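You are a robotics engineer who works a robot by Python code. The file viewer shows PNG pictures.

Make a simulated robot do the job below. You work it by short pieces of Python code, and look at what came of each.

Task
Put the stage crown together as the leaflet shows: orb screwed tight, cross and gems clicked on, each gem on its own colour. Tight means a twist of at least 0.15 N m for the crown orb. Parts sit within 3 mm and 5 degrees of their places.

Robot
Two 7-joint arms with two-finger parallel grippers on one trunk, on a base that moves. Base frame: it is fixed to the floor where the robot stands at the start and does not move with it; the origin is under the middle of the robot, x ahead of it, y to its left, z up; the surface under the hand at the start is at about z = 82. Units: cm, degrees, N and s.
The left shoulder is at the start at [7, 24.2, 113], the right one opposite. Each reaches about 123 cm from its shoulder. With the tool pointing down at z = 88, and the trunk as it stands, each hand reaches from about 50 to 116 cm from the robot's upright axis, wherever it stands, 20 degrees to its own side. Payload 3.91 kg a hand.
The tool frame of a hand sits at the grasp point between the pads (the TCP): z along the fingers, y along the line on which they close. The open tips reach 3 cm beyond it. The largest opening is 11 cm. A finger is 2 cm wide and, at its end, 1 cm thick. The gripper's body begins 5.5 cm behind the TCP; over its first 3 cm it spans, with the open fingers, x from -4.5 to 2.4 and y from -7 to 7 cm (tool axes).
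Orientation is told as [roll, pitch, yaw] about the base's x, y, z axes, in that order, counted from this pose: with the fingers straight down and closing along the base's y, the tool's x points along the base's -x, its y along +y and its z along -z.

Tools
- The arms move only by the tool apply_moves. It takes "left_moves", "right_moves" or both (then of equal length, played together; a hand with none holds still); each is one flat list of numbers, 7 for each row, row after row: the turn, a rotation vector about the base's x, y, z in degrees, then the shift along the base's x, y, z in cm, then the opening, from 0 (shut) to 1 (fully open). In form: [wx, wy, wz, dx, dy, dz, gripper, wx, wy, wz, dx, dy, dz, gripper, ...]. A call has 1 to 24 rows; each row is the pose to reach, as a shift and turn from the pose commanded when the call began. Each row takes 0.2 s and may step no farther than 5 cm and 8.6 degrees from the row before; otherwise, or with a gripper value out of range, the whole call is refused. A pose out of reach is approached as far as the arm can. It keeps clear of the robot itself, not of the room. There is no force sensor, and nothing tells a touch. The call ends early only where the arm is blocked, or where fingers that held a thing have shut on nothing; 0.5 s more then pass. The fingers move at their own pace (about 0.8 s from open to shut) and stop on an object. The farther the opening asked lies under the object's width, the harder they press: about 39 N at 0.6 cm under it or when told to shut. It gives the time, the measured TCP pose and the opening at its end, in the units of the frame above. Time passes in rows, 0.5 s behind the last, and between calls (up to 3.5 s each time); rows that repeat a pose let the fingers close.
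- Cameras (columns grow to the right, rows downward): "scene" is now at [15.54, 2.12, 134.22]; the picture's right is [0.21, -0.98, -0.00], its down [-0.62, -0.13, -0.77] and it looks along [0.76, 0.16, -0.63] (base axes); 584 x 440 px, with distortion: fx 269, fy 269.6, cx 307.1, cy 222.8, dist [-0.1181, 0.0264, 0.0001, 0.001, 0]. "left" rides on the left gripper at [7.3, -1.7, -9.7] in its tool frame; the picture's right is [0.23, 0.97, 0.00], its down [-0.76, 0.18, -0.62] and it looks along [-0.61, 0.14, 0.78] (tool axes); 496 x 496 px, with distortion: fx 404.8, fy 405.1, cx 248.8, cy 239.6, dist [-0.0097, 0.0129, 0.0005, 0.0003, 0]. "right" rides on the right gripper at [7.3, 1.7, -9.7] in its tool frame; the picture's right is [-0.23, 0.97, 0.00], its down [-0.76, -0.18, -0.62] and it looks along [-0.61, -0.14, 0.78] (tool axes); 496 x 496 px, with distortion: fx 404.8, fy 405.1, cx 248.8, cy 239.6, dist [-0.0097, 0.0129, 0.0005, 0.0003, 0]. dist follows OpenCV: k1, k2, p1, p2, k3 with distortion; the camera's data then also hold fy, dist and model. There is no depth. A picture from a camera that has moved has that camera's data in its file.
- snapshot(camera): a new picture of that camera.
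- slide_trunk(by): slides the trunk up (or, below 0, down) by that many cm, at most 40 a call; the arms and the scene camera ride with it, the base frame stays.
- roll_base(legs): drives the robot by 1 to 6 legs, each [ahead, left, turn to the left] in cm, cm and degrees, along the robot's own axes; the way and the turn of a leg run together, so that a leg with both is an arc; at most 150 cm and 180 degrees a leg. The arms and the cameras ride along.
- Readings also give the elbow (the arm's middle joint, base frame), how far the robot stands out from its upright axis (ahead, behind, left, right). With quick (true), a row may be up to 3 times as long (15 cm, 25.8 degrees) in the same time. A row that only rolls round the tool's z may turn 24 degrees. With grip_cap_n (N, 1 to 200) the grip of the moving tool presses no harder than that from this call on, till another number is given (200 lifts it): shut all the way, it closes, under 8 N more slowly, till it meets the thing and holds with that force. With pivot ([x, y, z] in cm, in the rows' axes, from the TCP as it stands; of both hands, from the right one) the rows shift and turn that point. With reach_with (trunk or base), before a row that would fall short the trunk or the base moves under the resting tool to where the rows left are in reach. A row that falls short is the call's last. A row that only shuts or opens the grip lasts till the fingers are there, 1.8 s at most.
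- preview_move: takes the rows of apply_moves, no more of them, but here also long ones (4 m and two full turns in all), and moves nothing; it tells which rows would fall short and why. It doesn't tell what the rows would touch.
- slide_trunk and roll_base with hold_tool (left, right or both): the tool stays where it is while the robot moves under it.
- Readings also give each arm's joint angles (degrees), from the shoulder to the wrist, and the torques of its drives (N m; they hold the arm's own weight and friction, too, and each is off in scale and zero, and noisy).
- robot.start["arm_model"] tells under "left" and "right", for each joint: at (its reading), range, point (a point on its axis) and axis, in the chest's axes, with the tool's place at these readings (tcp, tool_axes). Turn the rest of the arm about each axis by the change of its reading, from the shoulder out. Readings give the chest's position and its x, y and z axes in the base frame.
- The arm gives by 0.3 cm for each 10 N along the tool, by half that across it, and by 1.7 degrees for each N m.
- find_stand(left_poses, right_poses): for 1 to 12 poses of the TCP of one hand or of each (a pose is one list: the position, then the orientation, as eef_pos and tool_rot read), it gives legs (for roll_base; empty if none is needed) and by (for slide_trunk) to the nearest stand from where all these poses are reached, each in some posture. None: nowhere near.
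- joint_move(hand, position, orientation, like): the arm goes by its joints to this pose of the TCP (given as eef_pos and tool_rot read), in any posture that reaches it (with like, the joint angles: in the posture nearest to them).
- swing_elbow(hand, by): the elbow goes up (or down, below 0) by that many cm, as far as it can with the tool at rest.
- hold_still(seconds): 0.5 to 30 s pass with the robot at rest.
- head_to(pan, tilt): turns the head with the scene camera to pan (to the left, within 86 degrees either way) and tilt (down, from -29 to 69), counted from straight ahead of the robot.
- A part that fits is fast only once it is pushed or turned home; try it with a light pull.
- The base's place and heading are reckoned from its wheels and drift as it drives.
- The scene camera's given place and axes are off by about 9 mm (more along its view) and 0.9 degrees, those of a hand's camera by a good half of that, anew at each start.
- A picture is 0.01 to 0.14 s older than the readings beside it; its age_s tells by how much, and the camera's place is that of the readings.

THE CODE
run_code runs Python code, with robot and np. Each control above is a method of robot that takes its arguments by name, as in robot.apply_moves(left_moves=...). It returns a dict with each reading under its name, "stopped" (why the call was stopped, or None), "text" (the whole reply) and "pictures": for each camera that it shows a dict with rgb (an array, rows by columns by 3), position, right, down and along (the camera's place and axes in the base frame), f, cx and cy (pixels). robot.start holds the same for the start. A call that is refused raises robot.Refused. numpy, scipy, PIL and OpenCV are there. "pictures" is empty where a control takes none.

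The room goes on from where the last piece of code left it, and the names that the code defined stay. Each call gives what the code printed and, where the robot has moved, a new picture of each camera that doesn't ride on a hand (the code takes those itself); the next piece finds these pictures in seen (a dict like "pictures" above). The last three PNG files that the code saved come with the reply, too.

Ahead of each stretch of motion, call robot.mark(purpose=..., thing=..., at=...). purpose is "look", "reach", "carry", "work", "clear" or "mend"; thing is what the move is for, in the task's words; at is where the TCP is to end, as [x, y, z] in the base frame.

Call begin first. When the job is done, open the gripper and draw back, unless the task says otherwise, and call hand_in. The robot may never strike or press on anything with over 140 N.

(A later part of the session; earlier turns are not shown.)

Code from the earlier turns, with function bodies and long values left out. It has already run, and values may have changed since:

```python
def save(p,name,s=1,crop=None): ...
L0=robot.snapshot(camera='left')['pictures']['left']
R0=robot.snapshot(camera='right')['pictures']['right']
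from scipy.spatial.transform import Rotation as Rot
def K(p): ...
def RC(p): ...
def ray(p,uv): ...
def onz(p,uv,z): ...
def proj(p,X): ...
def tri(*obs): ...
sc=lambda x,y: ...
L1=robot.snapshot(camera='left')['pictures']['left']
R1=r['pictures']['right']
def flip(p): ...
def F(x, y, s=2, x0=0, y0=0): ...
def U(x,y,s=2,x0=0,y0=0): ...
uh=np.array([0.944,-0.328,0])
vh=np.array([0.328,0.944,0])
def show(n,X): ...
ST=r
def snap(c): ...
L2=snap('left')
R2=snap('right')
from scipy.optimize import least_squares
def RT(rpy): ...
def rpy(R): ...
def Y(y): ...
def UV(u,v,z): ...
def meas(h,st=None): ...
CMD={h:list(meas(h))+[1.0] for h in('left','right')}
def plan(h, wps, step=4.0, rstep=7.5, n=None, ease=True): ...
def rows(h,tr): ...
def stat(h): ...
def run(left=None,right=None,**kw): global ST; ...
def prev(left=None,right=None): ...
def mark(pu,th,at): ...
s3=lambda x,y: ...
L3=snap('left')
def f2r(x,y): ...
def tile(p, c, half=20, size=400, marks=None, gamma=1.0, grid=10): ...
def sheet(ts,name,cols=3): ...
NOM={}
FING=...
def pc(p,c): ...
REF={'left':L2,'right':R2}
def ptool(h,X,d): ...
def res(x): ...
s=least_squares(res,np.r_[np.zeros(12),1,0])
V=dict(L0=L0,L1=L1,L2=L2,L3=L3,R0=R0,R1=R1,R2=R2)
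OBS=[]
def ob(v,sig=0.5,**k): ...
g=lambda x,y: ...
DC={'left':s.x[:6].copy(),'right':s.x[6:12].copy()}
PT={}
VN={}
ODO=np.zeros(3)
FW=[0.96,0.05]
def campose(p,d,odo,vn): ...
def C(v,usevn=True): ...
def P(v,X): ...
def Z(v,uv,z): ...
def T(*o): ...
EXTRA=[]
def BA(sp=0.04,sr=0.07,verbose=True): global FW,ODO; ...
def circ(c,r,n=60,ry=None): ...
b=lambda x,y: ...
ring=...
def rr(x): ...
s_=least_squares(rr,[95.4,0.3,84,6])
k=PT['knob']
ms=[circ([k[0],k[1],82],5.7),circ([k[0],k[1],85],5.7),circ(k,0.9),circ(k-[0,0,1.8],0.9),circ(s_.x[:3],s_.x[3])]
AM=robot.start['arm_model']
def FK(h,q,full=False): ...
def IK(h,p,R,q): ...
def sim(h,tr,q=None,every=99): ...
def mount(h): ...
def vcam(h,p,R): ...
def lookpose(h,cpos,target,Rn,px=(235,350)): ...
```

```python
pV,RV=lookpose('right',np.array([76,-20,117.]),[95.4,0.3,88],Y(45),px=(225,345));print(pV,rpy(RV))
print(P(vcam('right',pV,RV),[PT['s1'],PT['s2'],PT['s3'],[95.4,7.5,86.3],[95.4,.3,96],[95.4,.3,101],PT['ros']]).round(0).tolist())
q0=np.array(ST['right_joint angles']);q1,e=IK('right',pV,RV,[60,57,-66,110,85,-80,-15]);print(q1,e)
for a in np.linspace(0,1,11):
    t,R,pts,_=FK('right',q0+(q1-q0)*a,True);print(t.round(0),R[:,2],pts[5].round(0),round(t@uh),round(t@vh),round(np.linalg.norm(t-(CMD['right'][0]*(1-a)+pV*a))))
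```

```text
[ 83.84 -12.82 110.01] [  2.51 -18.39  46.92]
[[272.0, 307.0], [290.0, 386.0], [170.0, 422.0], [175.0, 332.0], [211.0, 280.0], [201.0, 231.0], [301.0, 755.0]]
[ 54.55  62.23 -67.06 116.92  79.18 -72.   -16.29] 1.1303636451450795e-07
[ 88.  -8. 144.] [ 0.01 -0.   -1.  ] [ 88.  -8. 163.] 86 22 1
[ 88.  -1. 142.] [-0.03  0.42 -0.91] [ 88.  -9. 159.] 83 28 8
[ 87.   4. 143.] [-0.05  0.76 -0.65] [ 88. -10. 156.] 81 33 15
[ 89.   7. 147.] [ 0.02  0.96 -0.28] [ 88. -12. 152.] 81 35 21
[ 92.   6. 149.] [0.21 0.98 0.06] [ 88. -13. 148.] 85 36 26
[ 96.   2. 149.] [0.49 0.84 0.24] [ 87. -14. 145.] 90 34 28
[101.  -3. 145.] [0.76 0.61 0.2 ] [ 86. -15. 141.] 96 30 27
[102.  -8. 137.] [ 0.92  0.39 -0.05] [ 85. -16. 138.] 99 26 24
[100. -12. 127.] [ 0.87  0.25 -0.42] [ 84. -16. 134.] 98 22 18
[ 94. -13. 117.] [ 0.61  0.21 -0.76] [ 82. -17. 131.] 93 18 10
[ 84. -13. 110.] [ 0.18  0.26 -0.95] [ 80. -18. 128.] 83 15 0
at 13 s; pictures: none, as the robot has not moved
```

```python
pV,RV=lookpose('right',np.array([78,-18,113.]),[95.4,0.3,88],Y(-30),px=(240,335));print(pV,rpy(RV),pV@uh,pV@vh)
print(P(vcam('right',pV,RV),[PT['s1'],PT['s2'],PT['s3'],[95.4,7.5,86.3],[95.4,.3,96],[95.4,.3,101]]).round(0).tolist())
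trR=plan('right',[(pV,RV,1)]);sim('right',trR,every=4)
# clearance to the leaflet
LF=np.array([UV(53.3+15.7*a,v,82+26.5*a) for a in np.linspace(0,1,20) for v in np.linspace(25.5,67.5,30)])
def clear(h,tr,pts=None):
    pts=LF if pts is None else pts; q=ST[h+'_joint angles'];m=np.full(5,99.)
    def box(X,lo,hi): return np.linalg.norm(np.maximum(0,np.maximum(np.array(lo)-X,X-np.array(hi))),axis=1).min()
    for p,R,g_ in tr:
        q,e=IK(h,p,R,q);J=FK(h,q,True)[2];X=(pts-p)@R;w=g_*5.5+1.6
        a,b_=J[3],J[5];t=np.clip((pts-a)@(b_-a)/((b_-a)@(b_-a)),0,1)
        m=np.minimum(m,[box(X,[-1.2,-w,-5.5],[1.2,w,3]),box(X,[-4.5,-7.2,-14],[2.5,7.2,-5.5]),np.linalg.norm(X-NOM[h][0]-[1,0,-1.3],axis=1).min()-3,np.linalg.norm(X-[0,0,-19],axis=1).min()-6,(np.linalg.norm(pts-a-t[:,None]*(b_-a),axis=1)-(9-3*t)).min()])
    print(h,'clear fingers/body/cam/wrist/forearm',m,'q',q.round(0))
clear('right',trR)
trL=plan('left',[(PT['knob']+[0,0.5,8.5],Y(-105),0.42)],n=len(trR));clear('left',trL)
mark('reach','velvet cap',trL[-1][0])
run(left=trL,right=trR)
def shot(h,name):
    V[name]=p=snap(h);q=C(name);t,Q=mount(h);R=RC(q)@Q.T;p['cmd']=list(CMD[h]);print(name,'tcp by cam',q['position']-R@t,rpy(R));return p
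L4=shot('left','L4');R4=shot('right','R4');save(flip(L4),'l.png',2);save(flip(R4),'r.png',2)
```

```text
[ 86.28 -12.8  104.86] [45.2   1.86 -6.97] 85.65120649562532 16.2161265081476
[[226.0, 270.0], [309.0, 287.0], [291.0, 429.0], [204.0, 381.0], [164.0, 319.0], [100.0, 305.0]]
3 [  66.   53.  -56.  113.  -87.   97. -126.] 0.0 elbow [ 47. -40. 133.] wrist [ 87. -15. 148.]
7 [  49.   57.  -54.  108.  -81.   79. -146.] 0.0 elbow [ 39. -40. 126.] wrist [ 86. -22. 130.]
10 [  40.   56.  -53.  101.  -73.   73. -162.] 0.0 elbow [ 37. -38. 122.] wrist [ 85. -26. 118.]
right clear fingers/body/cam/wrist/forearm [14.32 17.52 17.96 25.51 25.02] q [  40.   56.  -53.  101.  -73.   73. -162.]
left clear fingers/body/cam/wrist/forearm [12.84 13.96 17.53 19.39 11.82] q [ 65.  38. -85.  98.  69. -83. -25.]
left pos [105.48  22.75 100.04] rot [0.0, 0.3, -105.0] gap 4.52 | cmd [105.44  22.55  99.93] [   0.    0. -105.] 
   q [65.4, 38.2, -85.0, 99.7, 68.7, -83.1, -23.9] tau [33.53, 7.99, 10.22, 4.3, 0.12, -0.18, -0.2] elb [93.35, 71.52, 126.93]
right pos [ 86.09 -12.73 104.88] rot [45.3, 2.1, -7.0] gap 10.99 | cmd [ 86.28 -12.8  104.86] [45.2   1.86 -6.97] 
   q [47.1, 58.9, -62.9, 102.7, -69.2, 67.5, -163.1] tau [33.4, 24.81, 14.74, 1.53, 0.08, -0.23, -0.21] elb [36.2, -39.66, 125.7]
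L4 tcp by cam [105.38  22.73  99.84] [   0.      0.27 -105.23]
R4 tcp by cam [ 86.13 -12.62 105.  ] [45.26  1.86 -7.1 ]
at 16 s; pictures: scene, l.png, r.png
```

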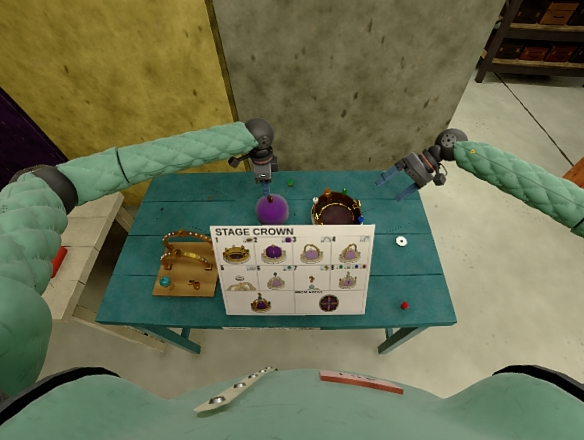

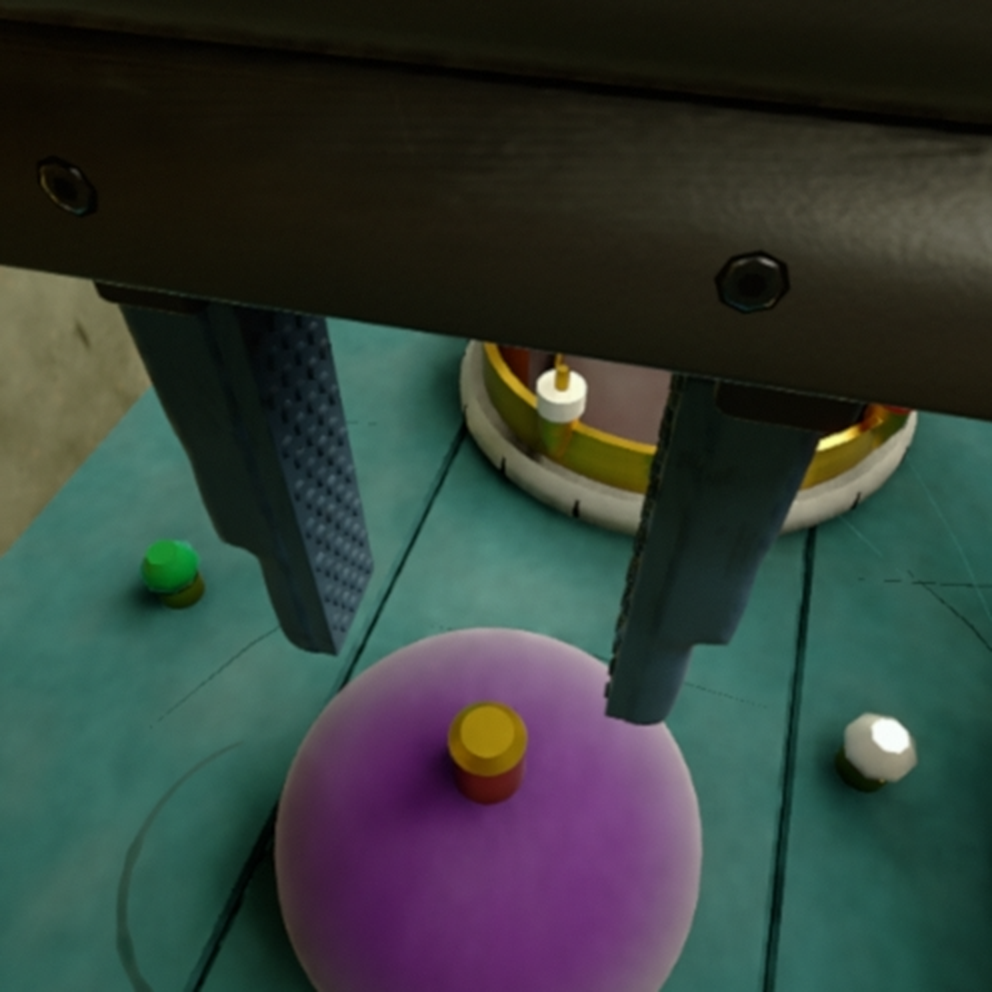

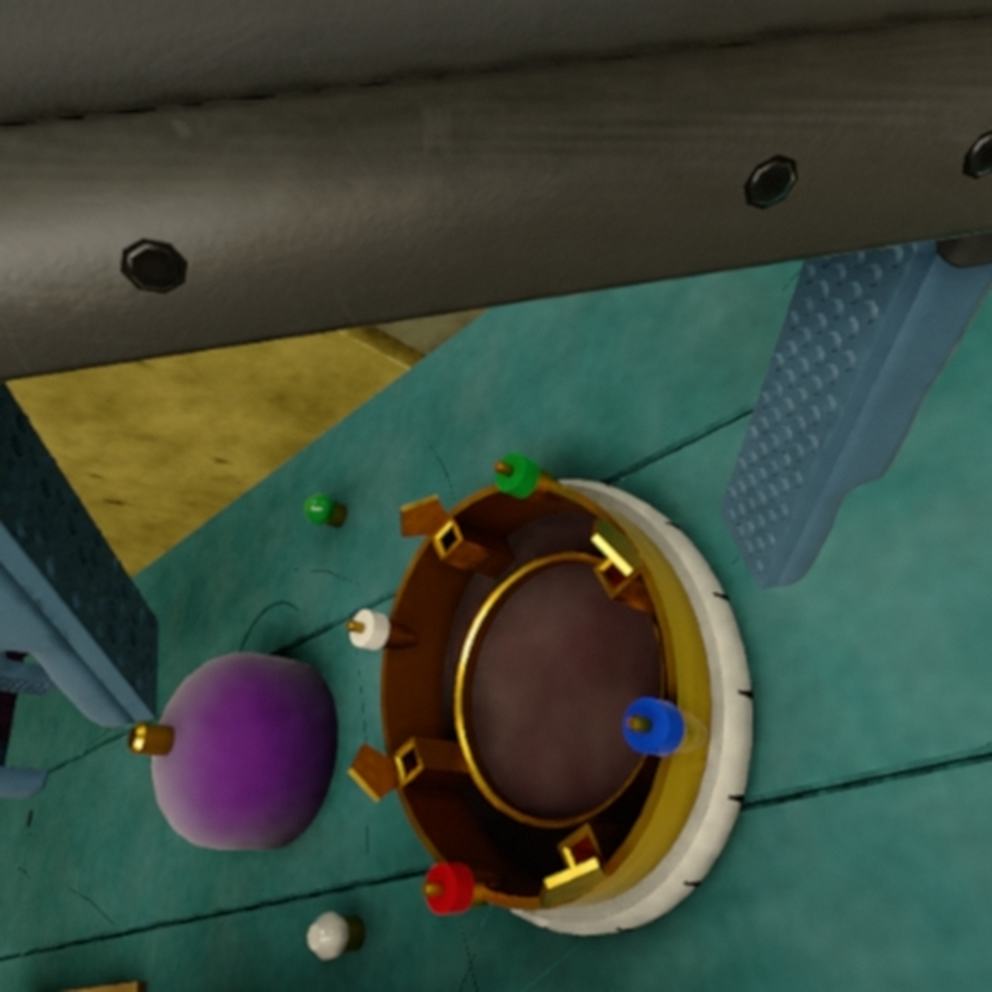

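```python
cs=[(224,270),(306,286),(291,428),(204,381),(256,237),(183,314),(324,362),(223,444),(73,370)]
sheet([tile(R4,c,20,gamma=.8) for c in cs],'a.png')
sheet([tile(L4,(244,372),25),tile(L4,(281,193),20),tile(L4,(85,285),20),tile(L4,(440,375),25),tile(L4,(170,315),20),tile(L4,(305,350),20),tile(R4,(162,255),20),tile(R4,(167,467),20),tile(L3,(343,328),20)],'b.png')
```

```text
at 16 s; pictures: a.png, b.png
```

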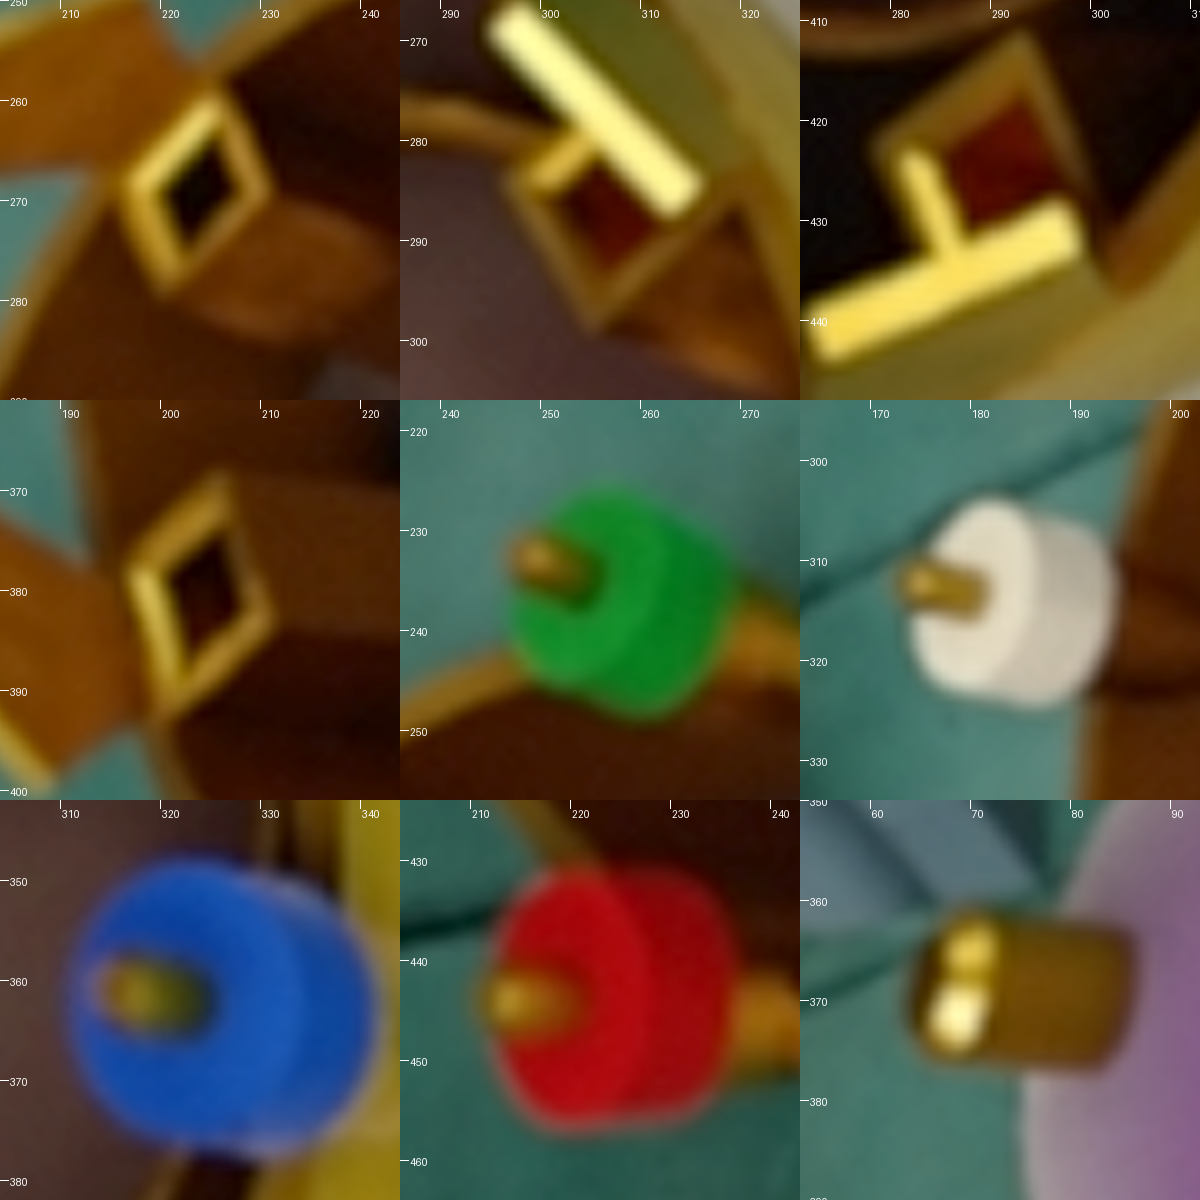

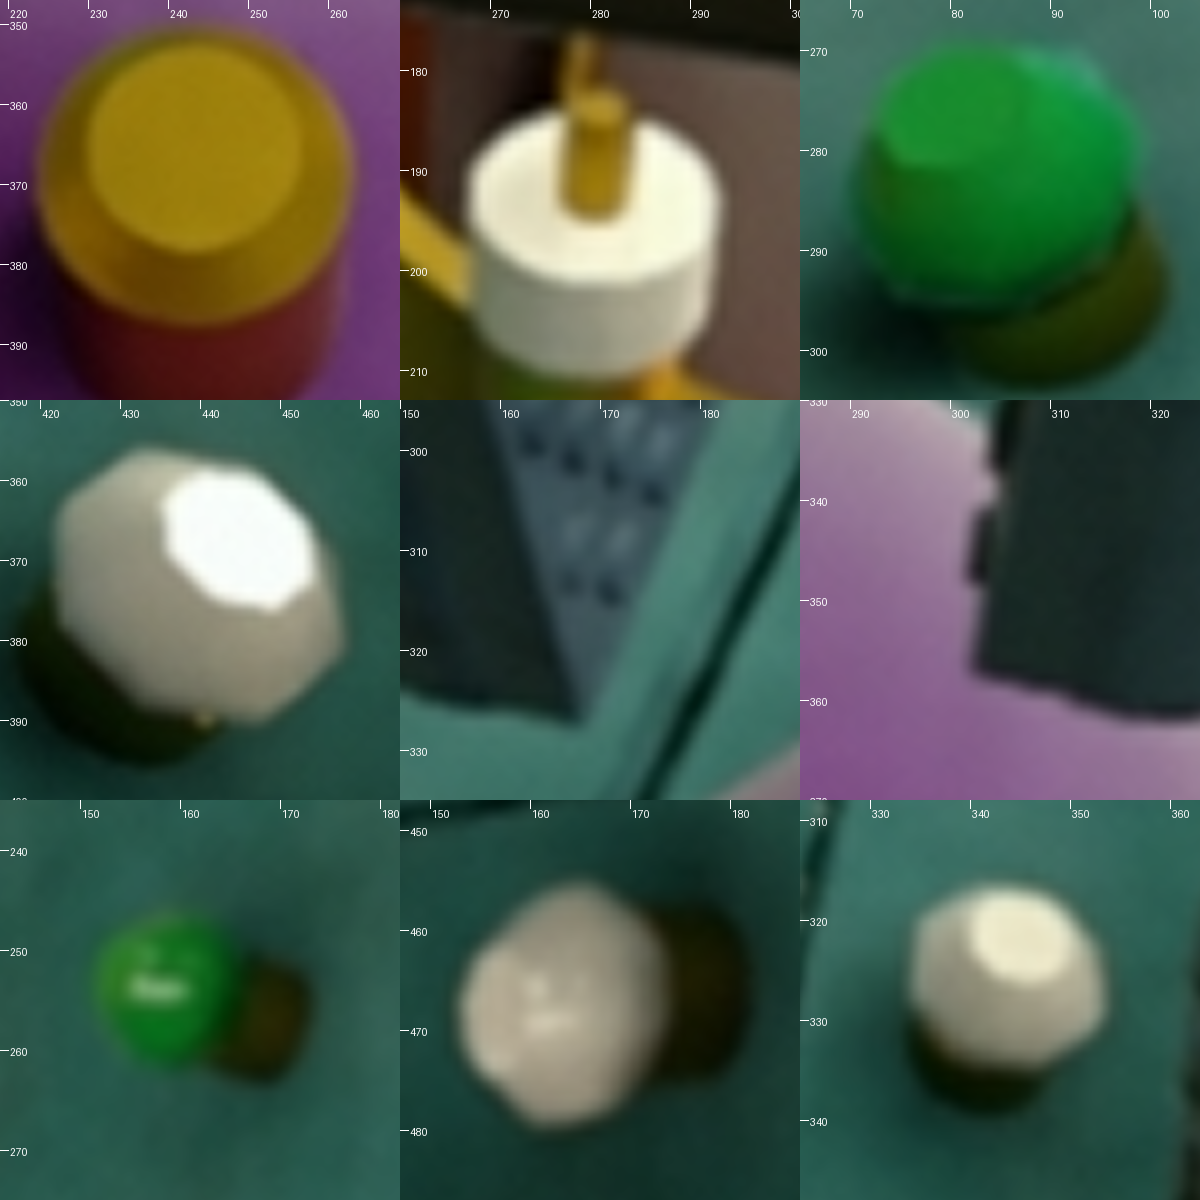

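```python
ob('R4',s1=(223.1,269.0),s4=(203.7,380.6),gset=(254.9,235.6),wset=(180.4,313.6),bset=(322.3,362.0),rset=(220.0,444.0),knob=(68.7,368.6),wtop=(155.8,468.0),wgem=(163.4,467.6),ggem=(158.6,254.0))
ob('R4',0.8,s2=(306.8,286.0),s3=(290.5,426.5),gtop=(153.6,252.7))
ob('L4',knob=(243.5,369.0),wset=(280.5,192.8),wtop=(444.8,367.3),wgem=(439.9,372.8),gtop=(80.3,275.6),ggem=(84.7,282.5))
ob('L3',wtop=(345.0,321.6),wgem=(343.7,325.6))
FING+=[('left',4.52,1,1,(168.3,327.7)),('left',4.52,1,-1,(301.9,357.6))]
BA()
ring+=[('R4',((x+.5)/2-.5,(y+.5)/2-.5)) for x,y in[(459,700),(470,632),(505,585),(570,556),(468,758),(500,802),(555,823),(610,803),(640,765)]]
s_=least_squares(rr,[95.4,0.3,84,6]);print(s_.x,s_.fun)
print((PT['s1']+PT['s3'])/2,(PT['s2']+PT['s4'])/2,(PT['wset']+PT['bset'])/2,(PT['gset']+PT['rset'])/2)
for v in VN:print(v,VN[v])
```

```text
knob [105.34  22.44  91.96] +- [0.04 0.05 0.1 ]
wset [102.12   6.49  88.14] +- [0.05 0.06 0.08]
rset [88.56  6.32 88.19] +- [0.06 0.07 0.09]
s1 [103.85   0.58  86.45] +- [0.07 0.07 0.1 ]
s3 [87.02  0.46 86.47] +- [0.07 0.08 0.1 ]
gset [102.19  -5.28  88.14] +- [0.12 0.08 0.14]
s2 [95.34 -6.66 86.73] +- [0.11 0.08 0.19]
ggem [117.47  11.49  83.74] +- [0.08 0.07 0.12]
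s4 [95.34  7.71 86.44] +- [0.14 0.18 0.22]
bset [88.81 -5.3  87.99] +- [0.17 0.18 0.37]
ros [ 77.76 -17.2   83.98] +- [0.3  0.14 0.91]
bgem [107.9  -26.34  84.14] +- [0.25 0.14 0.33]
tBR [107.33 -40.75  82.3 ] +- [0.28 0.23 0.39]
spot1 [122.41  44.35  82.17] +- [0.44 0.15 0.7 ]
spot2 [123.22  63.85  82.28] +- [0.49 0.27 0.79]
hub2 [99.75 53.17 94.12] +- [0.19 0.13 0.49]
lfc [73.55 46.08 82.26] +- [0.42 0.3  0.86]
wtop [92.3  19.58 84.74] +- [0.06 0.06 0.09]
wgem [92.25 19.55 83.79] +- [0.06 0.06 0.09]
gtop [117.51  11.5   84.64] +- [0.09 0.09 0.13]
DC [-0.24 -0.    0.1  -0.75  0.14 -0.47 -0.58 -0.17 -0.64  0.39  0.14  0.44] 
sd [0.02 0.03 0.07 0.09 0.08 0.08 0.04 0.03 0.07 0.1  0.12 0.09] [0.97 0.08] [0.52 0.4  0.14] chi2 67.44788946172908 dof 81
  big R1 s3 [0.28 1.78]
[95.41  0.52 83.24  6.24] [-0.04 -0.01 -0.09 -0.06 -0.03  0.1   0.06  0.    0.01  0.1   0.03  0.11  0.01 -0.03 -0.03 -0.05  0.09 -0.01 -0.22 -0.04  0.01 -0.16  0.13  0.27
 -0.08  0.14 -0.08 -0.05  0.01 -0.08 -0.03  0.05 -0.02]
[95.43  0.52 86.46] [95.34  0.53 86.59] [95.47  0.59 88.07] [95.38  0.52 88.17]
L0 [ 0.   -0.01 -0.   -0.01 -0.01 -0.01]
L1 [ 0.    0.    0.    0.02 -0.01  0.01]
L2 [ 0.01  0.01  0.    0.04 -0.03  0.03]
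L3 [-0.04  0.02 -0.01  0.04  0.08 -0.03]
R0 [ 0.   -0.01  0.   -0.   -0.01 -0.02]
R1 [-0.01  0.01 -0.01  0.03  0.04  0.03]
R2 [ 0.01  0.02  0.01  0.05 -0.05  0.01]
L4 [ 0.03 -0.05  0.04 -0.07 -0.02  0.02]
R4 [-0.01 -0.   -0.04 -0.06  0.06 -0.01]
at 16 s; pictures: none, as the robot has not moved
```

```python
def anchor(h,name=None):
    p,R=meas(h)
    if name:
        q=C(name);t,Q=mount(h);R2_=RC(q)@Q.T;p=(p+q['position']-R2_@t)/2
    CMD[h][0]=p
anchor('left','L4');anchor('right','R4')
def hold(h,g_=None,n=1): return [(CMD[h][0].copy(),CMD[h][1],CMD[h][2] if g_ is None else g_)]*n
pg=np.array([105.35,22.44,93.55])
mark('reach','velvet cap',pg)
tr=plan('left',[(pg,None,0.36)],step=2.5);tr+=[(pg,tr[-1][1],0)]
run(left=tr,grip_cap_n=30)
L5=shot('left','L5');save(flip(L5),'l.png',2)
```

```text
left pos [105.88  22.06  95.32] rot [0.8, 0.8, -105.1] gap 0.0 | cmd [105.35  22.44  93.55] [   0.    0. -105.] 
   q [62.8, 36.4, -85.8, 95.8, 65.5, -80.5, -25.0] tau [12.72, 8.55, -5.6, 0.06, 1.45, 0.03, -0.11] elb [92.86, 69.93, 124.78]
L5 tcp by cam [105.72  22.21  95.35] [   0.87    0.81 -105.11]
at 19 s; pictures: scene, l.png
```

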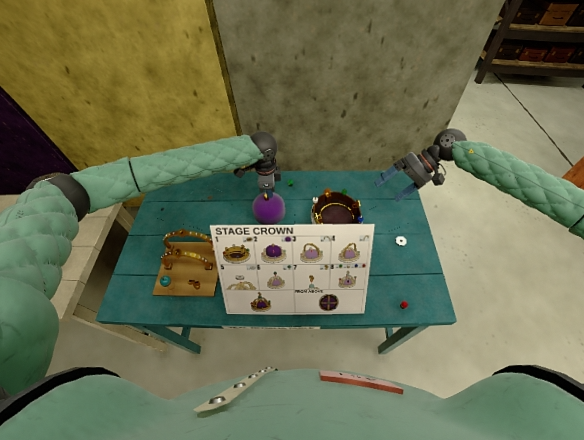

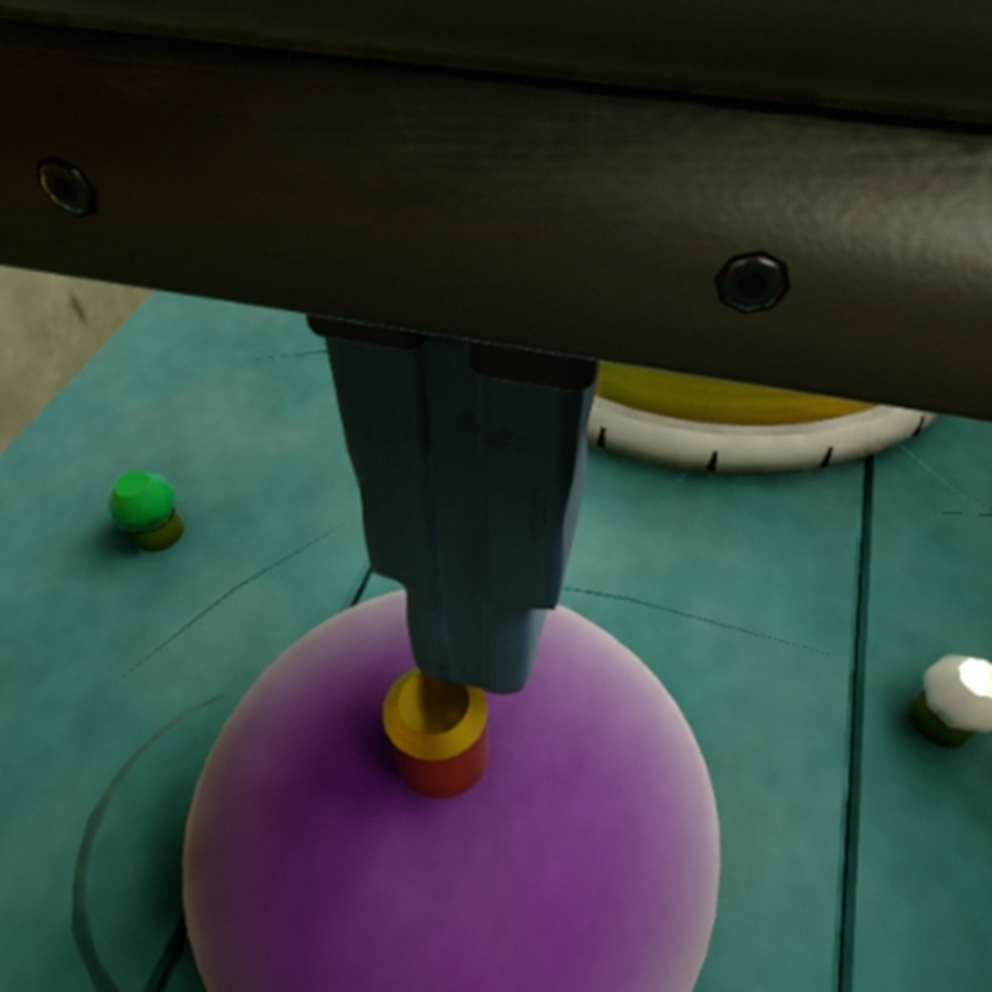

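```python
print(ST['text'])
R5=shot('right','R5');save(flip(R5),'r.png',2)
p=CMD['left'][0]+[0,0,3.3]
mark('mend','velvet cap',p)
Rl=CMD['left'][1]
tr=[(p-[0,0,1.3],Rl,0),(p,Rl,0),(p,Rl,0.42)]
run(left=tr,grip_cap_n=200);print(ST['clock'])
L6=shot('left','L6');save(flip(L6),'l.png',2)
R6=shot('right','R6');save(flip(R6),'r2.png',2)
```

```text
clock: 19.1
left_eef_pos: [105.88, 22.06, 95.32]
left_tool_rot: [0.8, 0.8, -105.1]
left_finger_gap: 0.0
left_joint angles: [62.8, 36.4, -85.8, 95.8, 65.5, -80.5, -25.0]
left_joint torques: [12.72, 8.55, -5.6, 0.06, 1.45, 0.03, -0.11]
left_elbow: [92.86, 69.93, 124.78]
right_eef_pos: [86.12, -12.42, 104.81]
right_tool_rot: [45.3, 2.1, -7.0]
right_finger_gap: 10.99
right_joint angles: [47.2, 58.5, -63.0, 102.2, -69.2, 67.7, -163.2]
right_joint torques: [33.68, 24.01, 15.61, 1.32, -0.03, -0.31, -0.27]
right_elbow: [36.79, -39.55, 125.35]
left joints allow a turn about the tool's z of: [150.0, -250.0]
trunk travel left (down, up): [-89.8, 4.2]
robot x, y, heading: [29.94, 35.2, -19.3]
stands out: [81.5, 27.0, 61.6, 78.3]
chest position: [30.85, 34.8, 145.32]
chest axes: [[0.9438, -0.3306, -0.0064], [0.3306, 0.9438, 0.002], [0.0054, -0.004, 1.0]]
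head pan, tilt: [0.1, 55.0]
R5 tcp by cam [ 86.04 -12.55 104.92] [45.32  1.91 -7.07]
left pos [105.75  22.53  96.94] rot [0.0, 0.1, -105.1] gap 4.66 | cmd [105.35  22.44  96.85] [   0.    0. -105.] 
   q [63.8, 37.5, -85.7, 97.6, 67.3, -81.0, -24.7] tau [33.2, 9.49, 10.14, 4.26, 0.18, -0.21, -0.19] elb [92.89, 70.86, 125.6]
20.3
L6 tcp by cam [105.71  22.44  96.91] [   0.04    0.03 -105.14]
R6 tcp by cam [ 86.28 -12.57 104.98] [45.38  2.03 -7.04]
at 20 s; pictures: scene, r.png, l.png, r2.png
```

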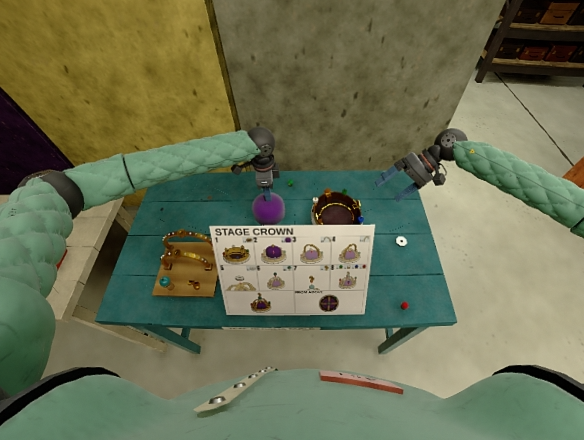

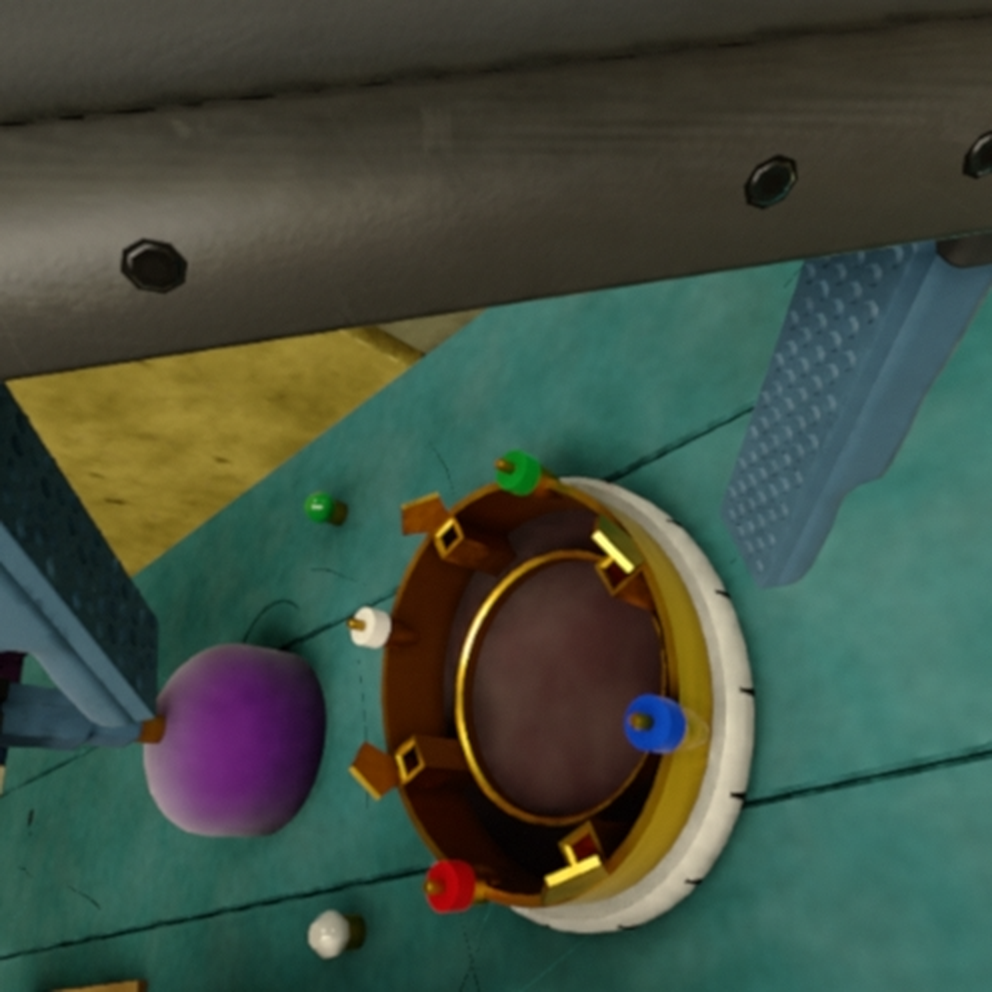

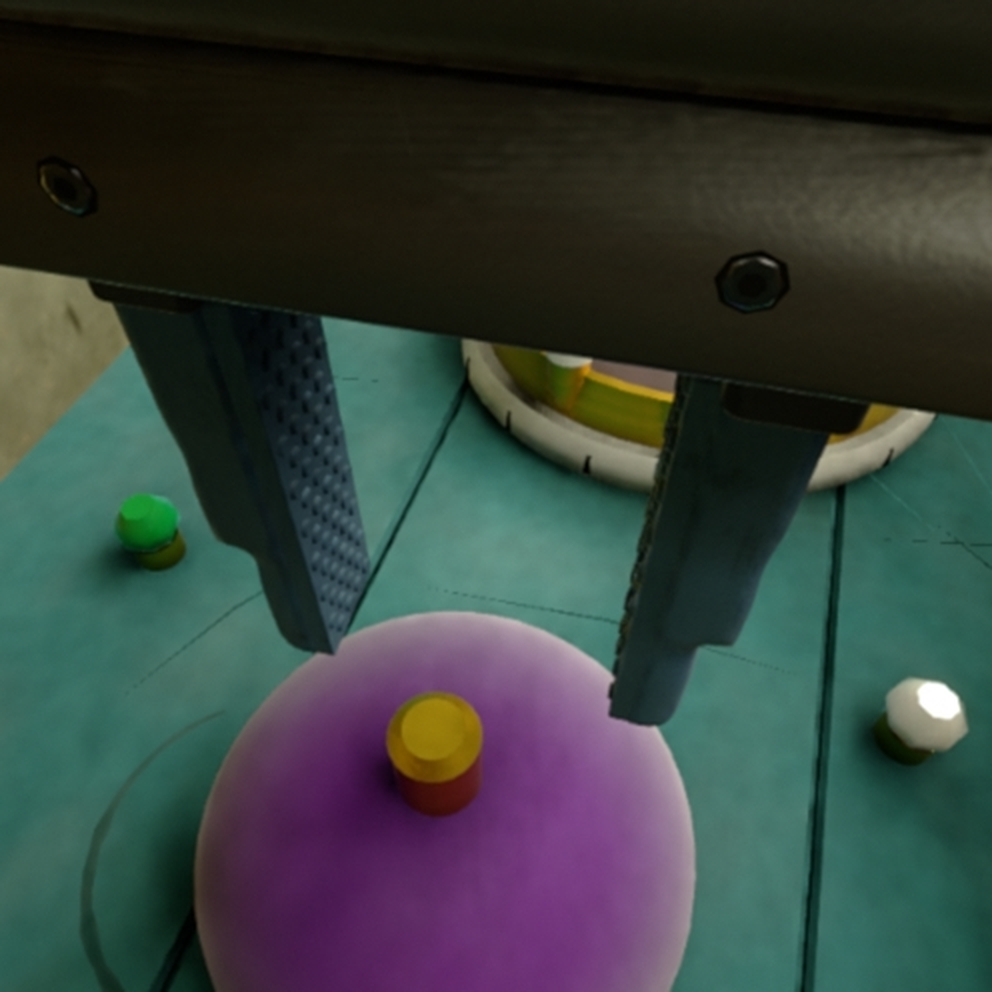

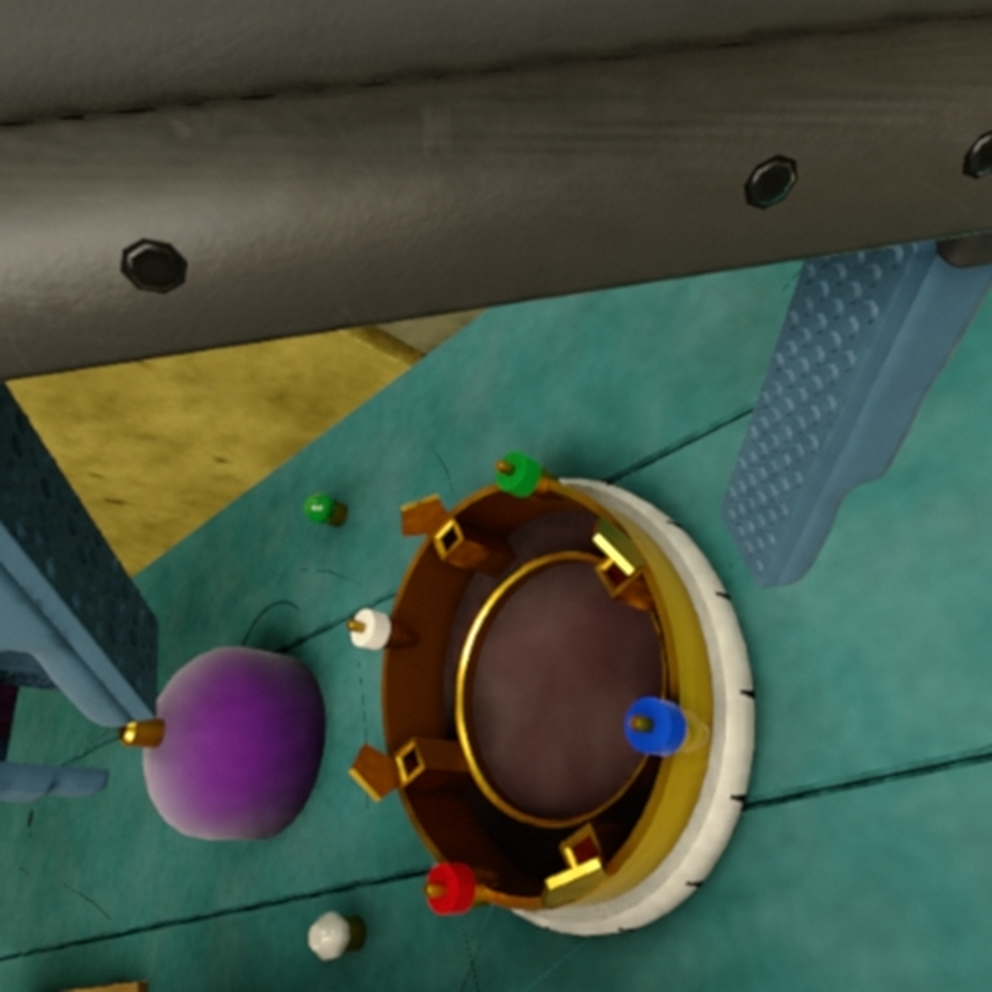

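```python
k2=Z('L6',(217.0,368.2),PT['knob'][2]);print(k2)
sheet([tile(L6,(217,372),30,400,[P('L6',circ(k2,.9))]),tile(L6,(75,262),25,400,P('L6',[PT['gtop'],PT['ggem']])),tile(L6,(463,358),25,400,P('L6',[PT['wtop'],PT['wgem']])),tile(R6,(70,367),20,400,[P('R6',circ(k2,.9))]),tile(L5,(70,252),25,400,P('L5',[PT['gtop'],PT['ggem']])),tile(R6,(204,381),20,400,P('R6',[PT['s4']]))],'a.png')
```

```text
[106.64  23.44  91.96]
at 20 s; pictures: a.png
```

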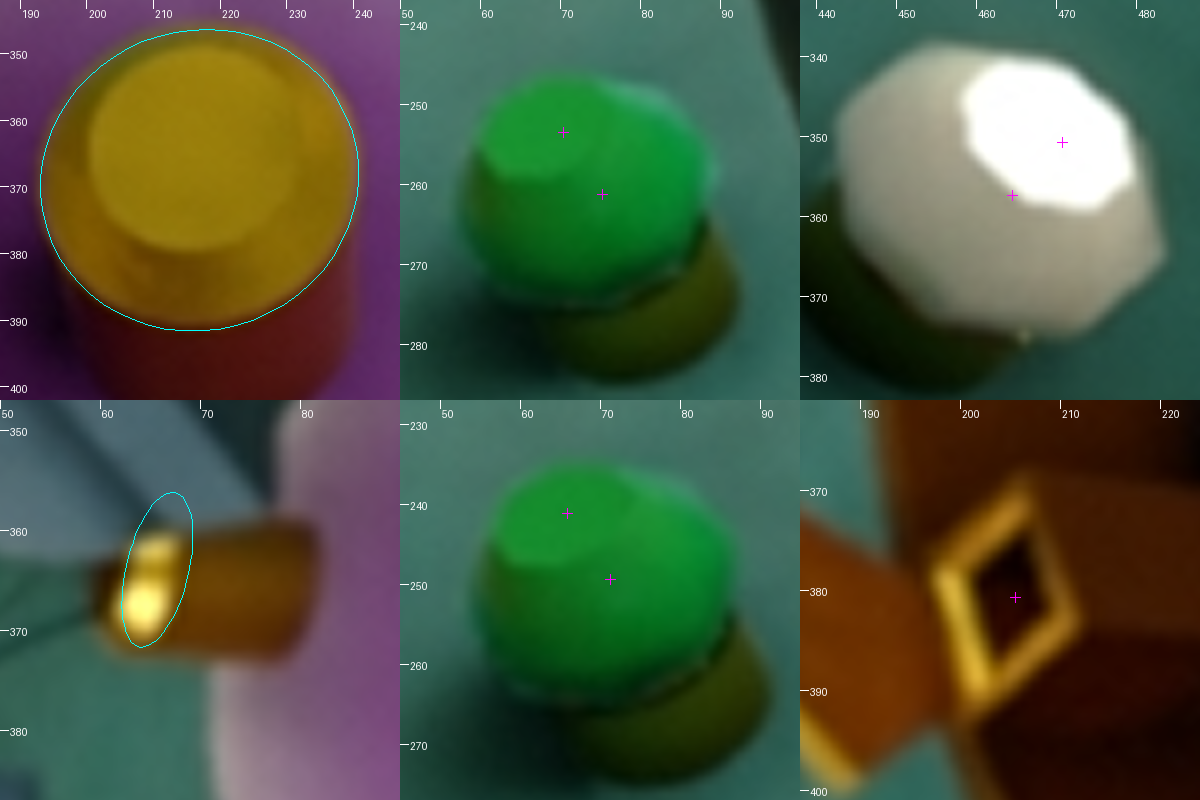

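```python
def fuse(p):
    if 'st' not in p or p.get('fused'): return
    h=p['cam'];t,R=meas(h,p['st']);p['raw']=(p['position'].copy(),RC(p))
    p['position']=(p['position']+t+R@NOM[h][0])/2
    M=Rot.from_matrix([RC(p),R@NOM[h][1]]).mean().as_matrix();p.update(right=M[:,0],down=M[:,1],along=M[:,2],fused=True)
for h in NOM:
    ts=[];Rs=[]
    for v,p in V.items():
        if p['cam']==h and 'st' in p:
            t,R=meas(h,p['st']); ts.append(R.T@(p['position']-t)); Rs.append(R.T@RC(p))
    m=Rot.from_matrix(Rs).mean();print(h,np.mean(ts,0),np.std(ts,0),np.std((Rot.from_matrix(Rs)*m.inv()).as_rotvec(degrees=True),0))
    NOM[h]=(NOM[h][0],m.as_matrix())
for p in V.values():fuse(p)
def tcp(name):
    q=C(name);t,Q=mount(q['cam']);R=RC(q)@Q.T;return q['position']-R@t,R
def shot(h,name):
    V[name]=p=snap(h);fuse(p);p['cmd']=list(CMD[h]);t,R=tcp(name);print(name,'tcp',t,rpy(R));return p
def anchor(h,name): CMD[h][0]=tcp(name)[0]
ob('L6',gtop=(68.0,252.7),wtop=(469.0,350.0),ggem=(73.0,260.6),wgem=(463.2,356.6))
ob('L5',gtop=(65.6,241.3),ggem=(70.8,249.8))
BA(0.05,0.08,verbose=False)
k2=Z('L6',(217.0,367.8),PT['knob'][2]);print(k2,tcp('L6')[0])
anchor('left','L6')
pg=np.r_[k2[:2],93.55]
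mark('mend','velvet cap',pg)
run(left=plan('left',[(pg+[0,0,2],None,None),(pg,None,None)],step=2))
L7=shot('left','L7');save(flip(L7),'l.png',2)
```

```text
left [ 7.29 -1.7  -9.6 ] [0.07 0.11 0.09] [0.03 0.07 0.11]
right [ 7.25  1.71 -9.72] [0.09 0.08 0.1 ] [0.05 0.08 0.03]
DC [-0.26 -0.01  0.13 -0.74  0.2  -0.52 -0.61 -0.22 -0.63  0.3   0.19  0.44] 
sd [0.03 0.03 0.07 0.09 0.09 0.08 0.04 0.03 0.07 0.1  0.12 0.1 ] [0.97 0.07] [0.5  0.37 0.11] chi2 61.27042072136322 dof 93
  big R1 s3 [0.3  1.76]
[106.59  23.45  91.95] [105.66  22.47  96.91]
left pos [106.37  23.43  93.64] rot [0.0, 0.1, -105.1] gap 4.66 | cmd [106.59  23.45  93.55] [   0.    0. -105.] 
   q [62.0, 37.4, -86.1, 95.2, 66.0, -78.8, -26.4] tau [33.51, 10.47, 9.85, 4.64, 0.16, -0.1, -0.17] elb [92.6, 70.8, 124.23]
L7 tcp [106.35  23.47  93.57] [  -0.03    0.08 -105.13]
at 21 s; pictures: scene, l.png
```

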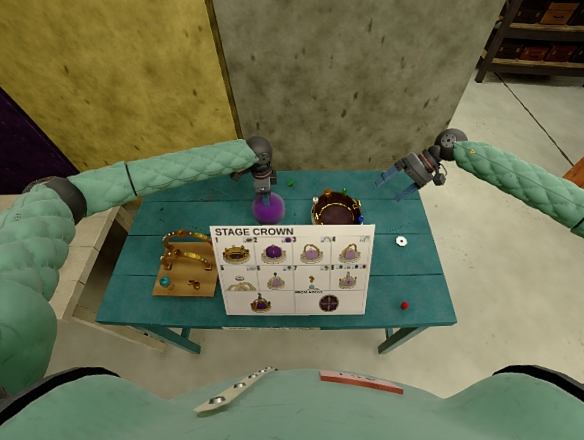

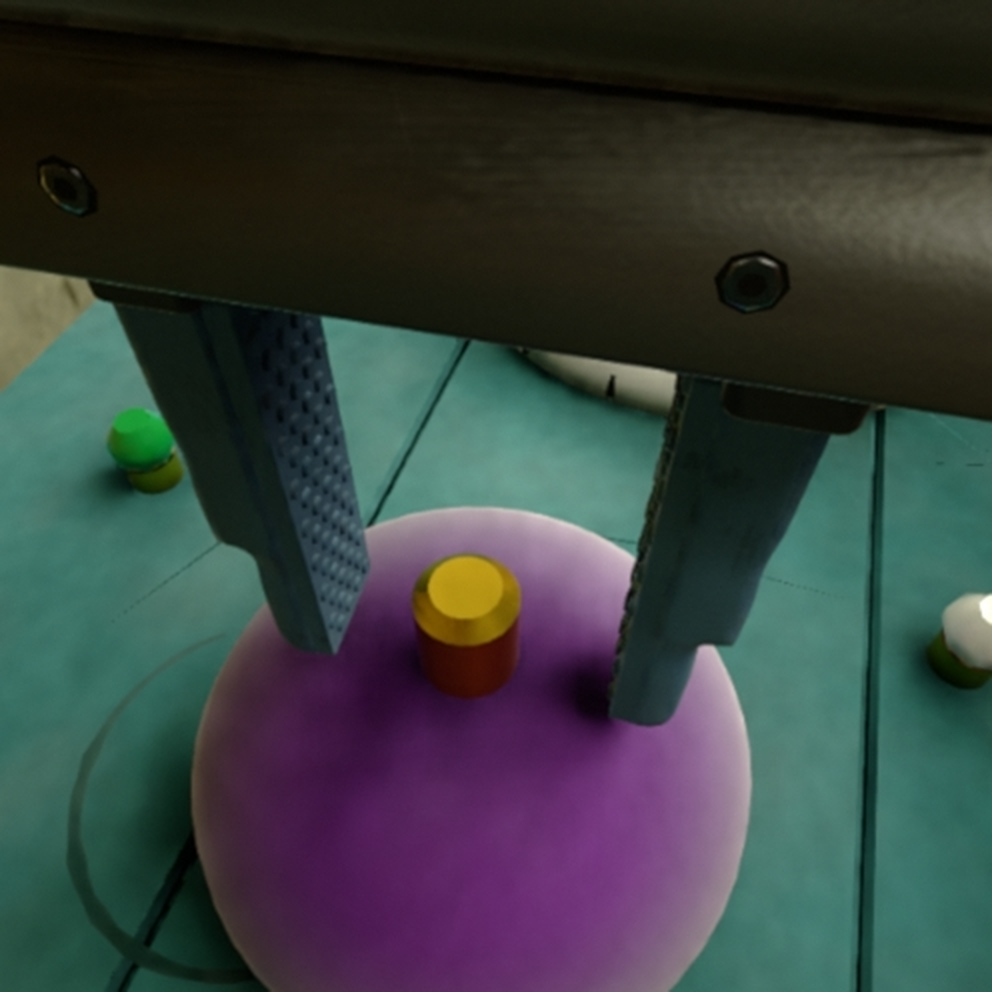

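```python
anchor('left','L7');CMD['left'][0][0]+=0.04
mark('reach','velvet cap',CMD['left'][0])
run(left=hold('left',0))
L8=shot('left','L8');save(flip(L8),'l0.png',2)
if 1.3<ST['left_finger_gap']<2.0:
    p0=CMD['left'][0].copy();CC=np.array([95.42,0.52,0])
    pe=CC+[0,0,96.3]
    mark('carry','velvet cap',CC+[0,0,94])
    tr=plan('left',[(p0+[0,0,4],None,None),(p0+[-2,-4.5,9.3],Y(-102),None),(CC+[0.9,2,103],Y(-91),None),(CC+[0,0,101],Y(-90),None),(pe,None,None)],step=3.5);clear('left',tr)
    run(left=tr)
    L9=shot('left','L9');R9=shot('right','R9');save(flip(L9),'l.png',2);save(flip(R9),'r.png',2)
```

```text
left pos [106.39  23.46  93.64] rot [0.0, 0.2, -105.1] gap 1.66 | cmd [106.39  23.47  93.57] [   0.    0. -105.] 
   q [62.0, 37.3, -86.1, 95.1, 66.0, -78.9, -26.5] tau [32.75, 9.95, 9.26, 4.77, 0.33, -0.12, -0.22] elb [92.65, 70.95, 124.45]
L8 tcp [106.4   23.51  93.58] [  -0.08    0.21 -105.13]
left clear fingers/body/cam/wrist/forearm [19.09 13.31 13.64 16.    4.69] q [ 63.  15. -86.  87.  64. -85.   1.]
left pos [95.41  0.41 96.19] rot [-0.2, 0.2, -90.2] gap 1.66 | cmd [95.42  0.52 96.3 ] [  0.   0. -90.] 
   q [62.8, 15.6, -85.9, 88.5, 63.6, -85.8, 2.0] tau [36.65, -2.59, 9.95, 5.57, 0.2, -0.14, -0.31] elb [93.28, 50.88, 121.02]
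L9 tcp [95.43  0.4  96.13] [ -0.21   0.16 -90.18]
R9 tcp [ 86.21 -12.52 104.87] [45.31  2.11 -7.06]
at 25 s; pictures: scene, l0.png, l.png, r.png
```

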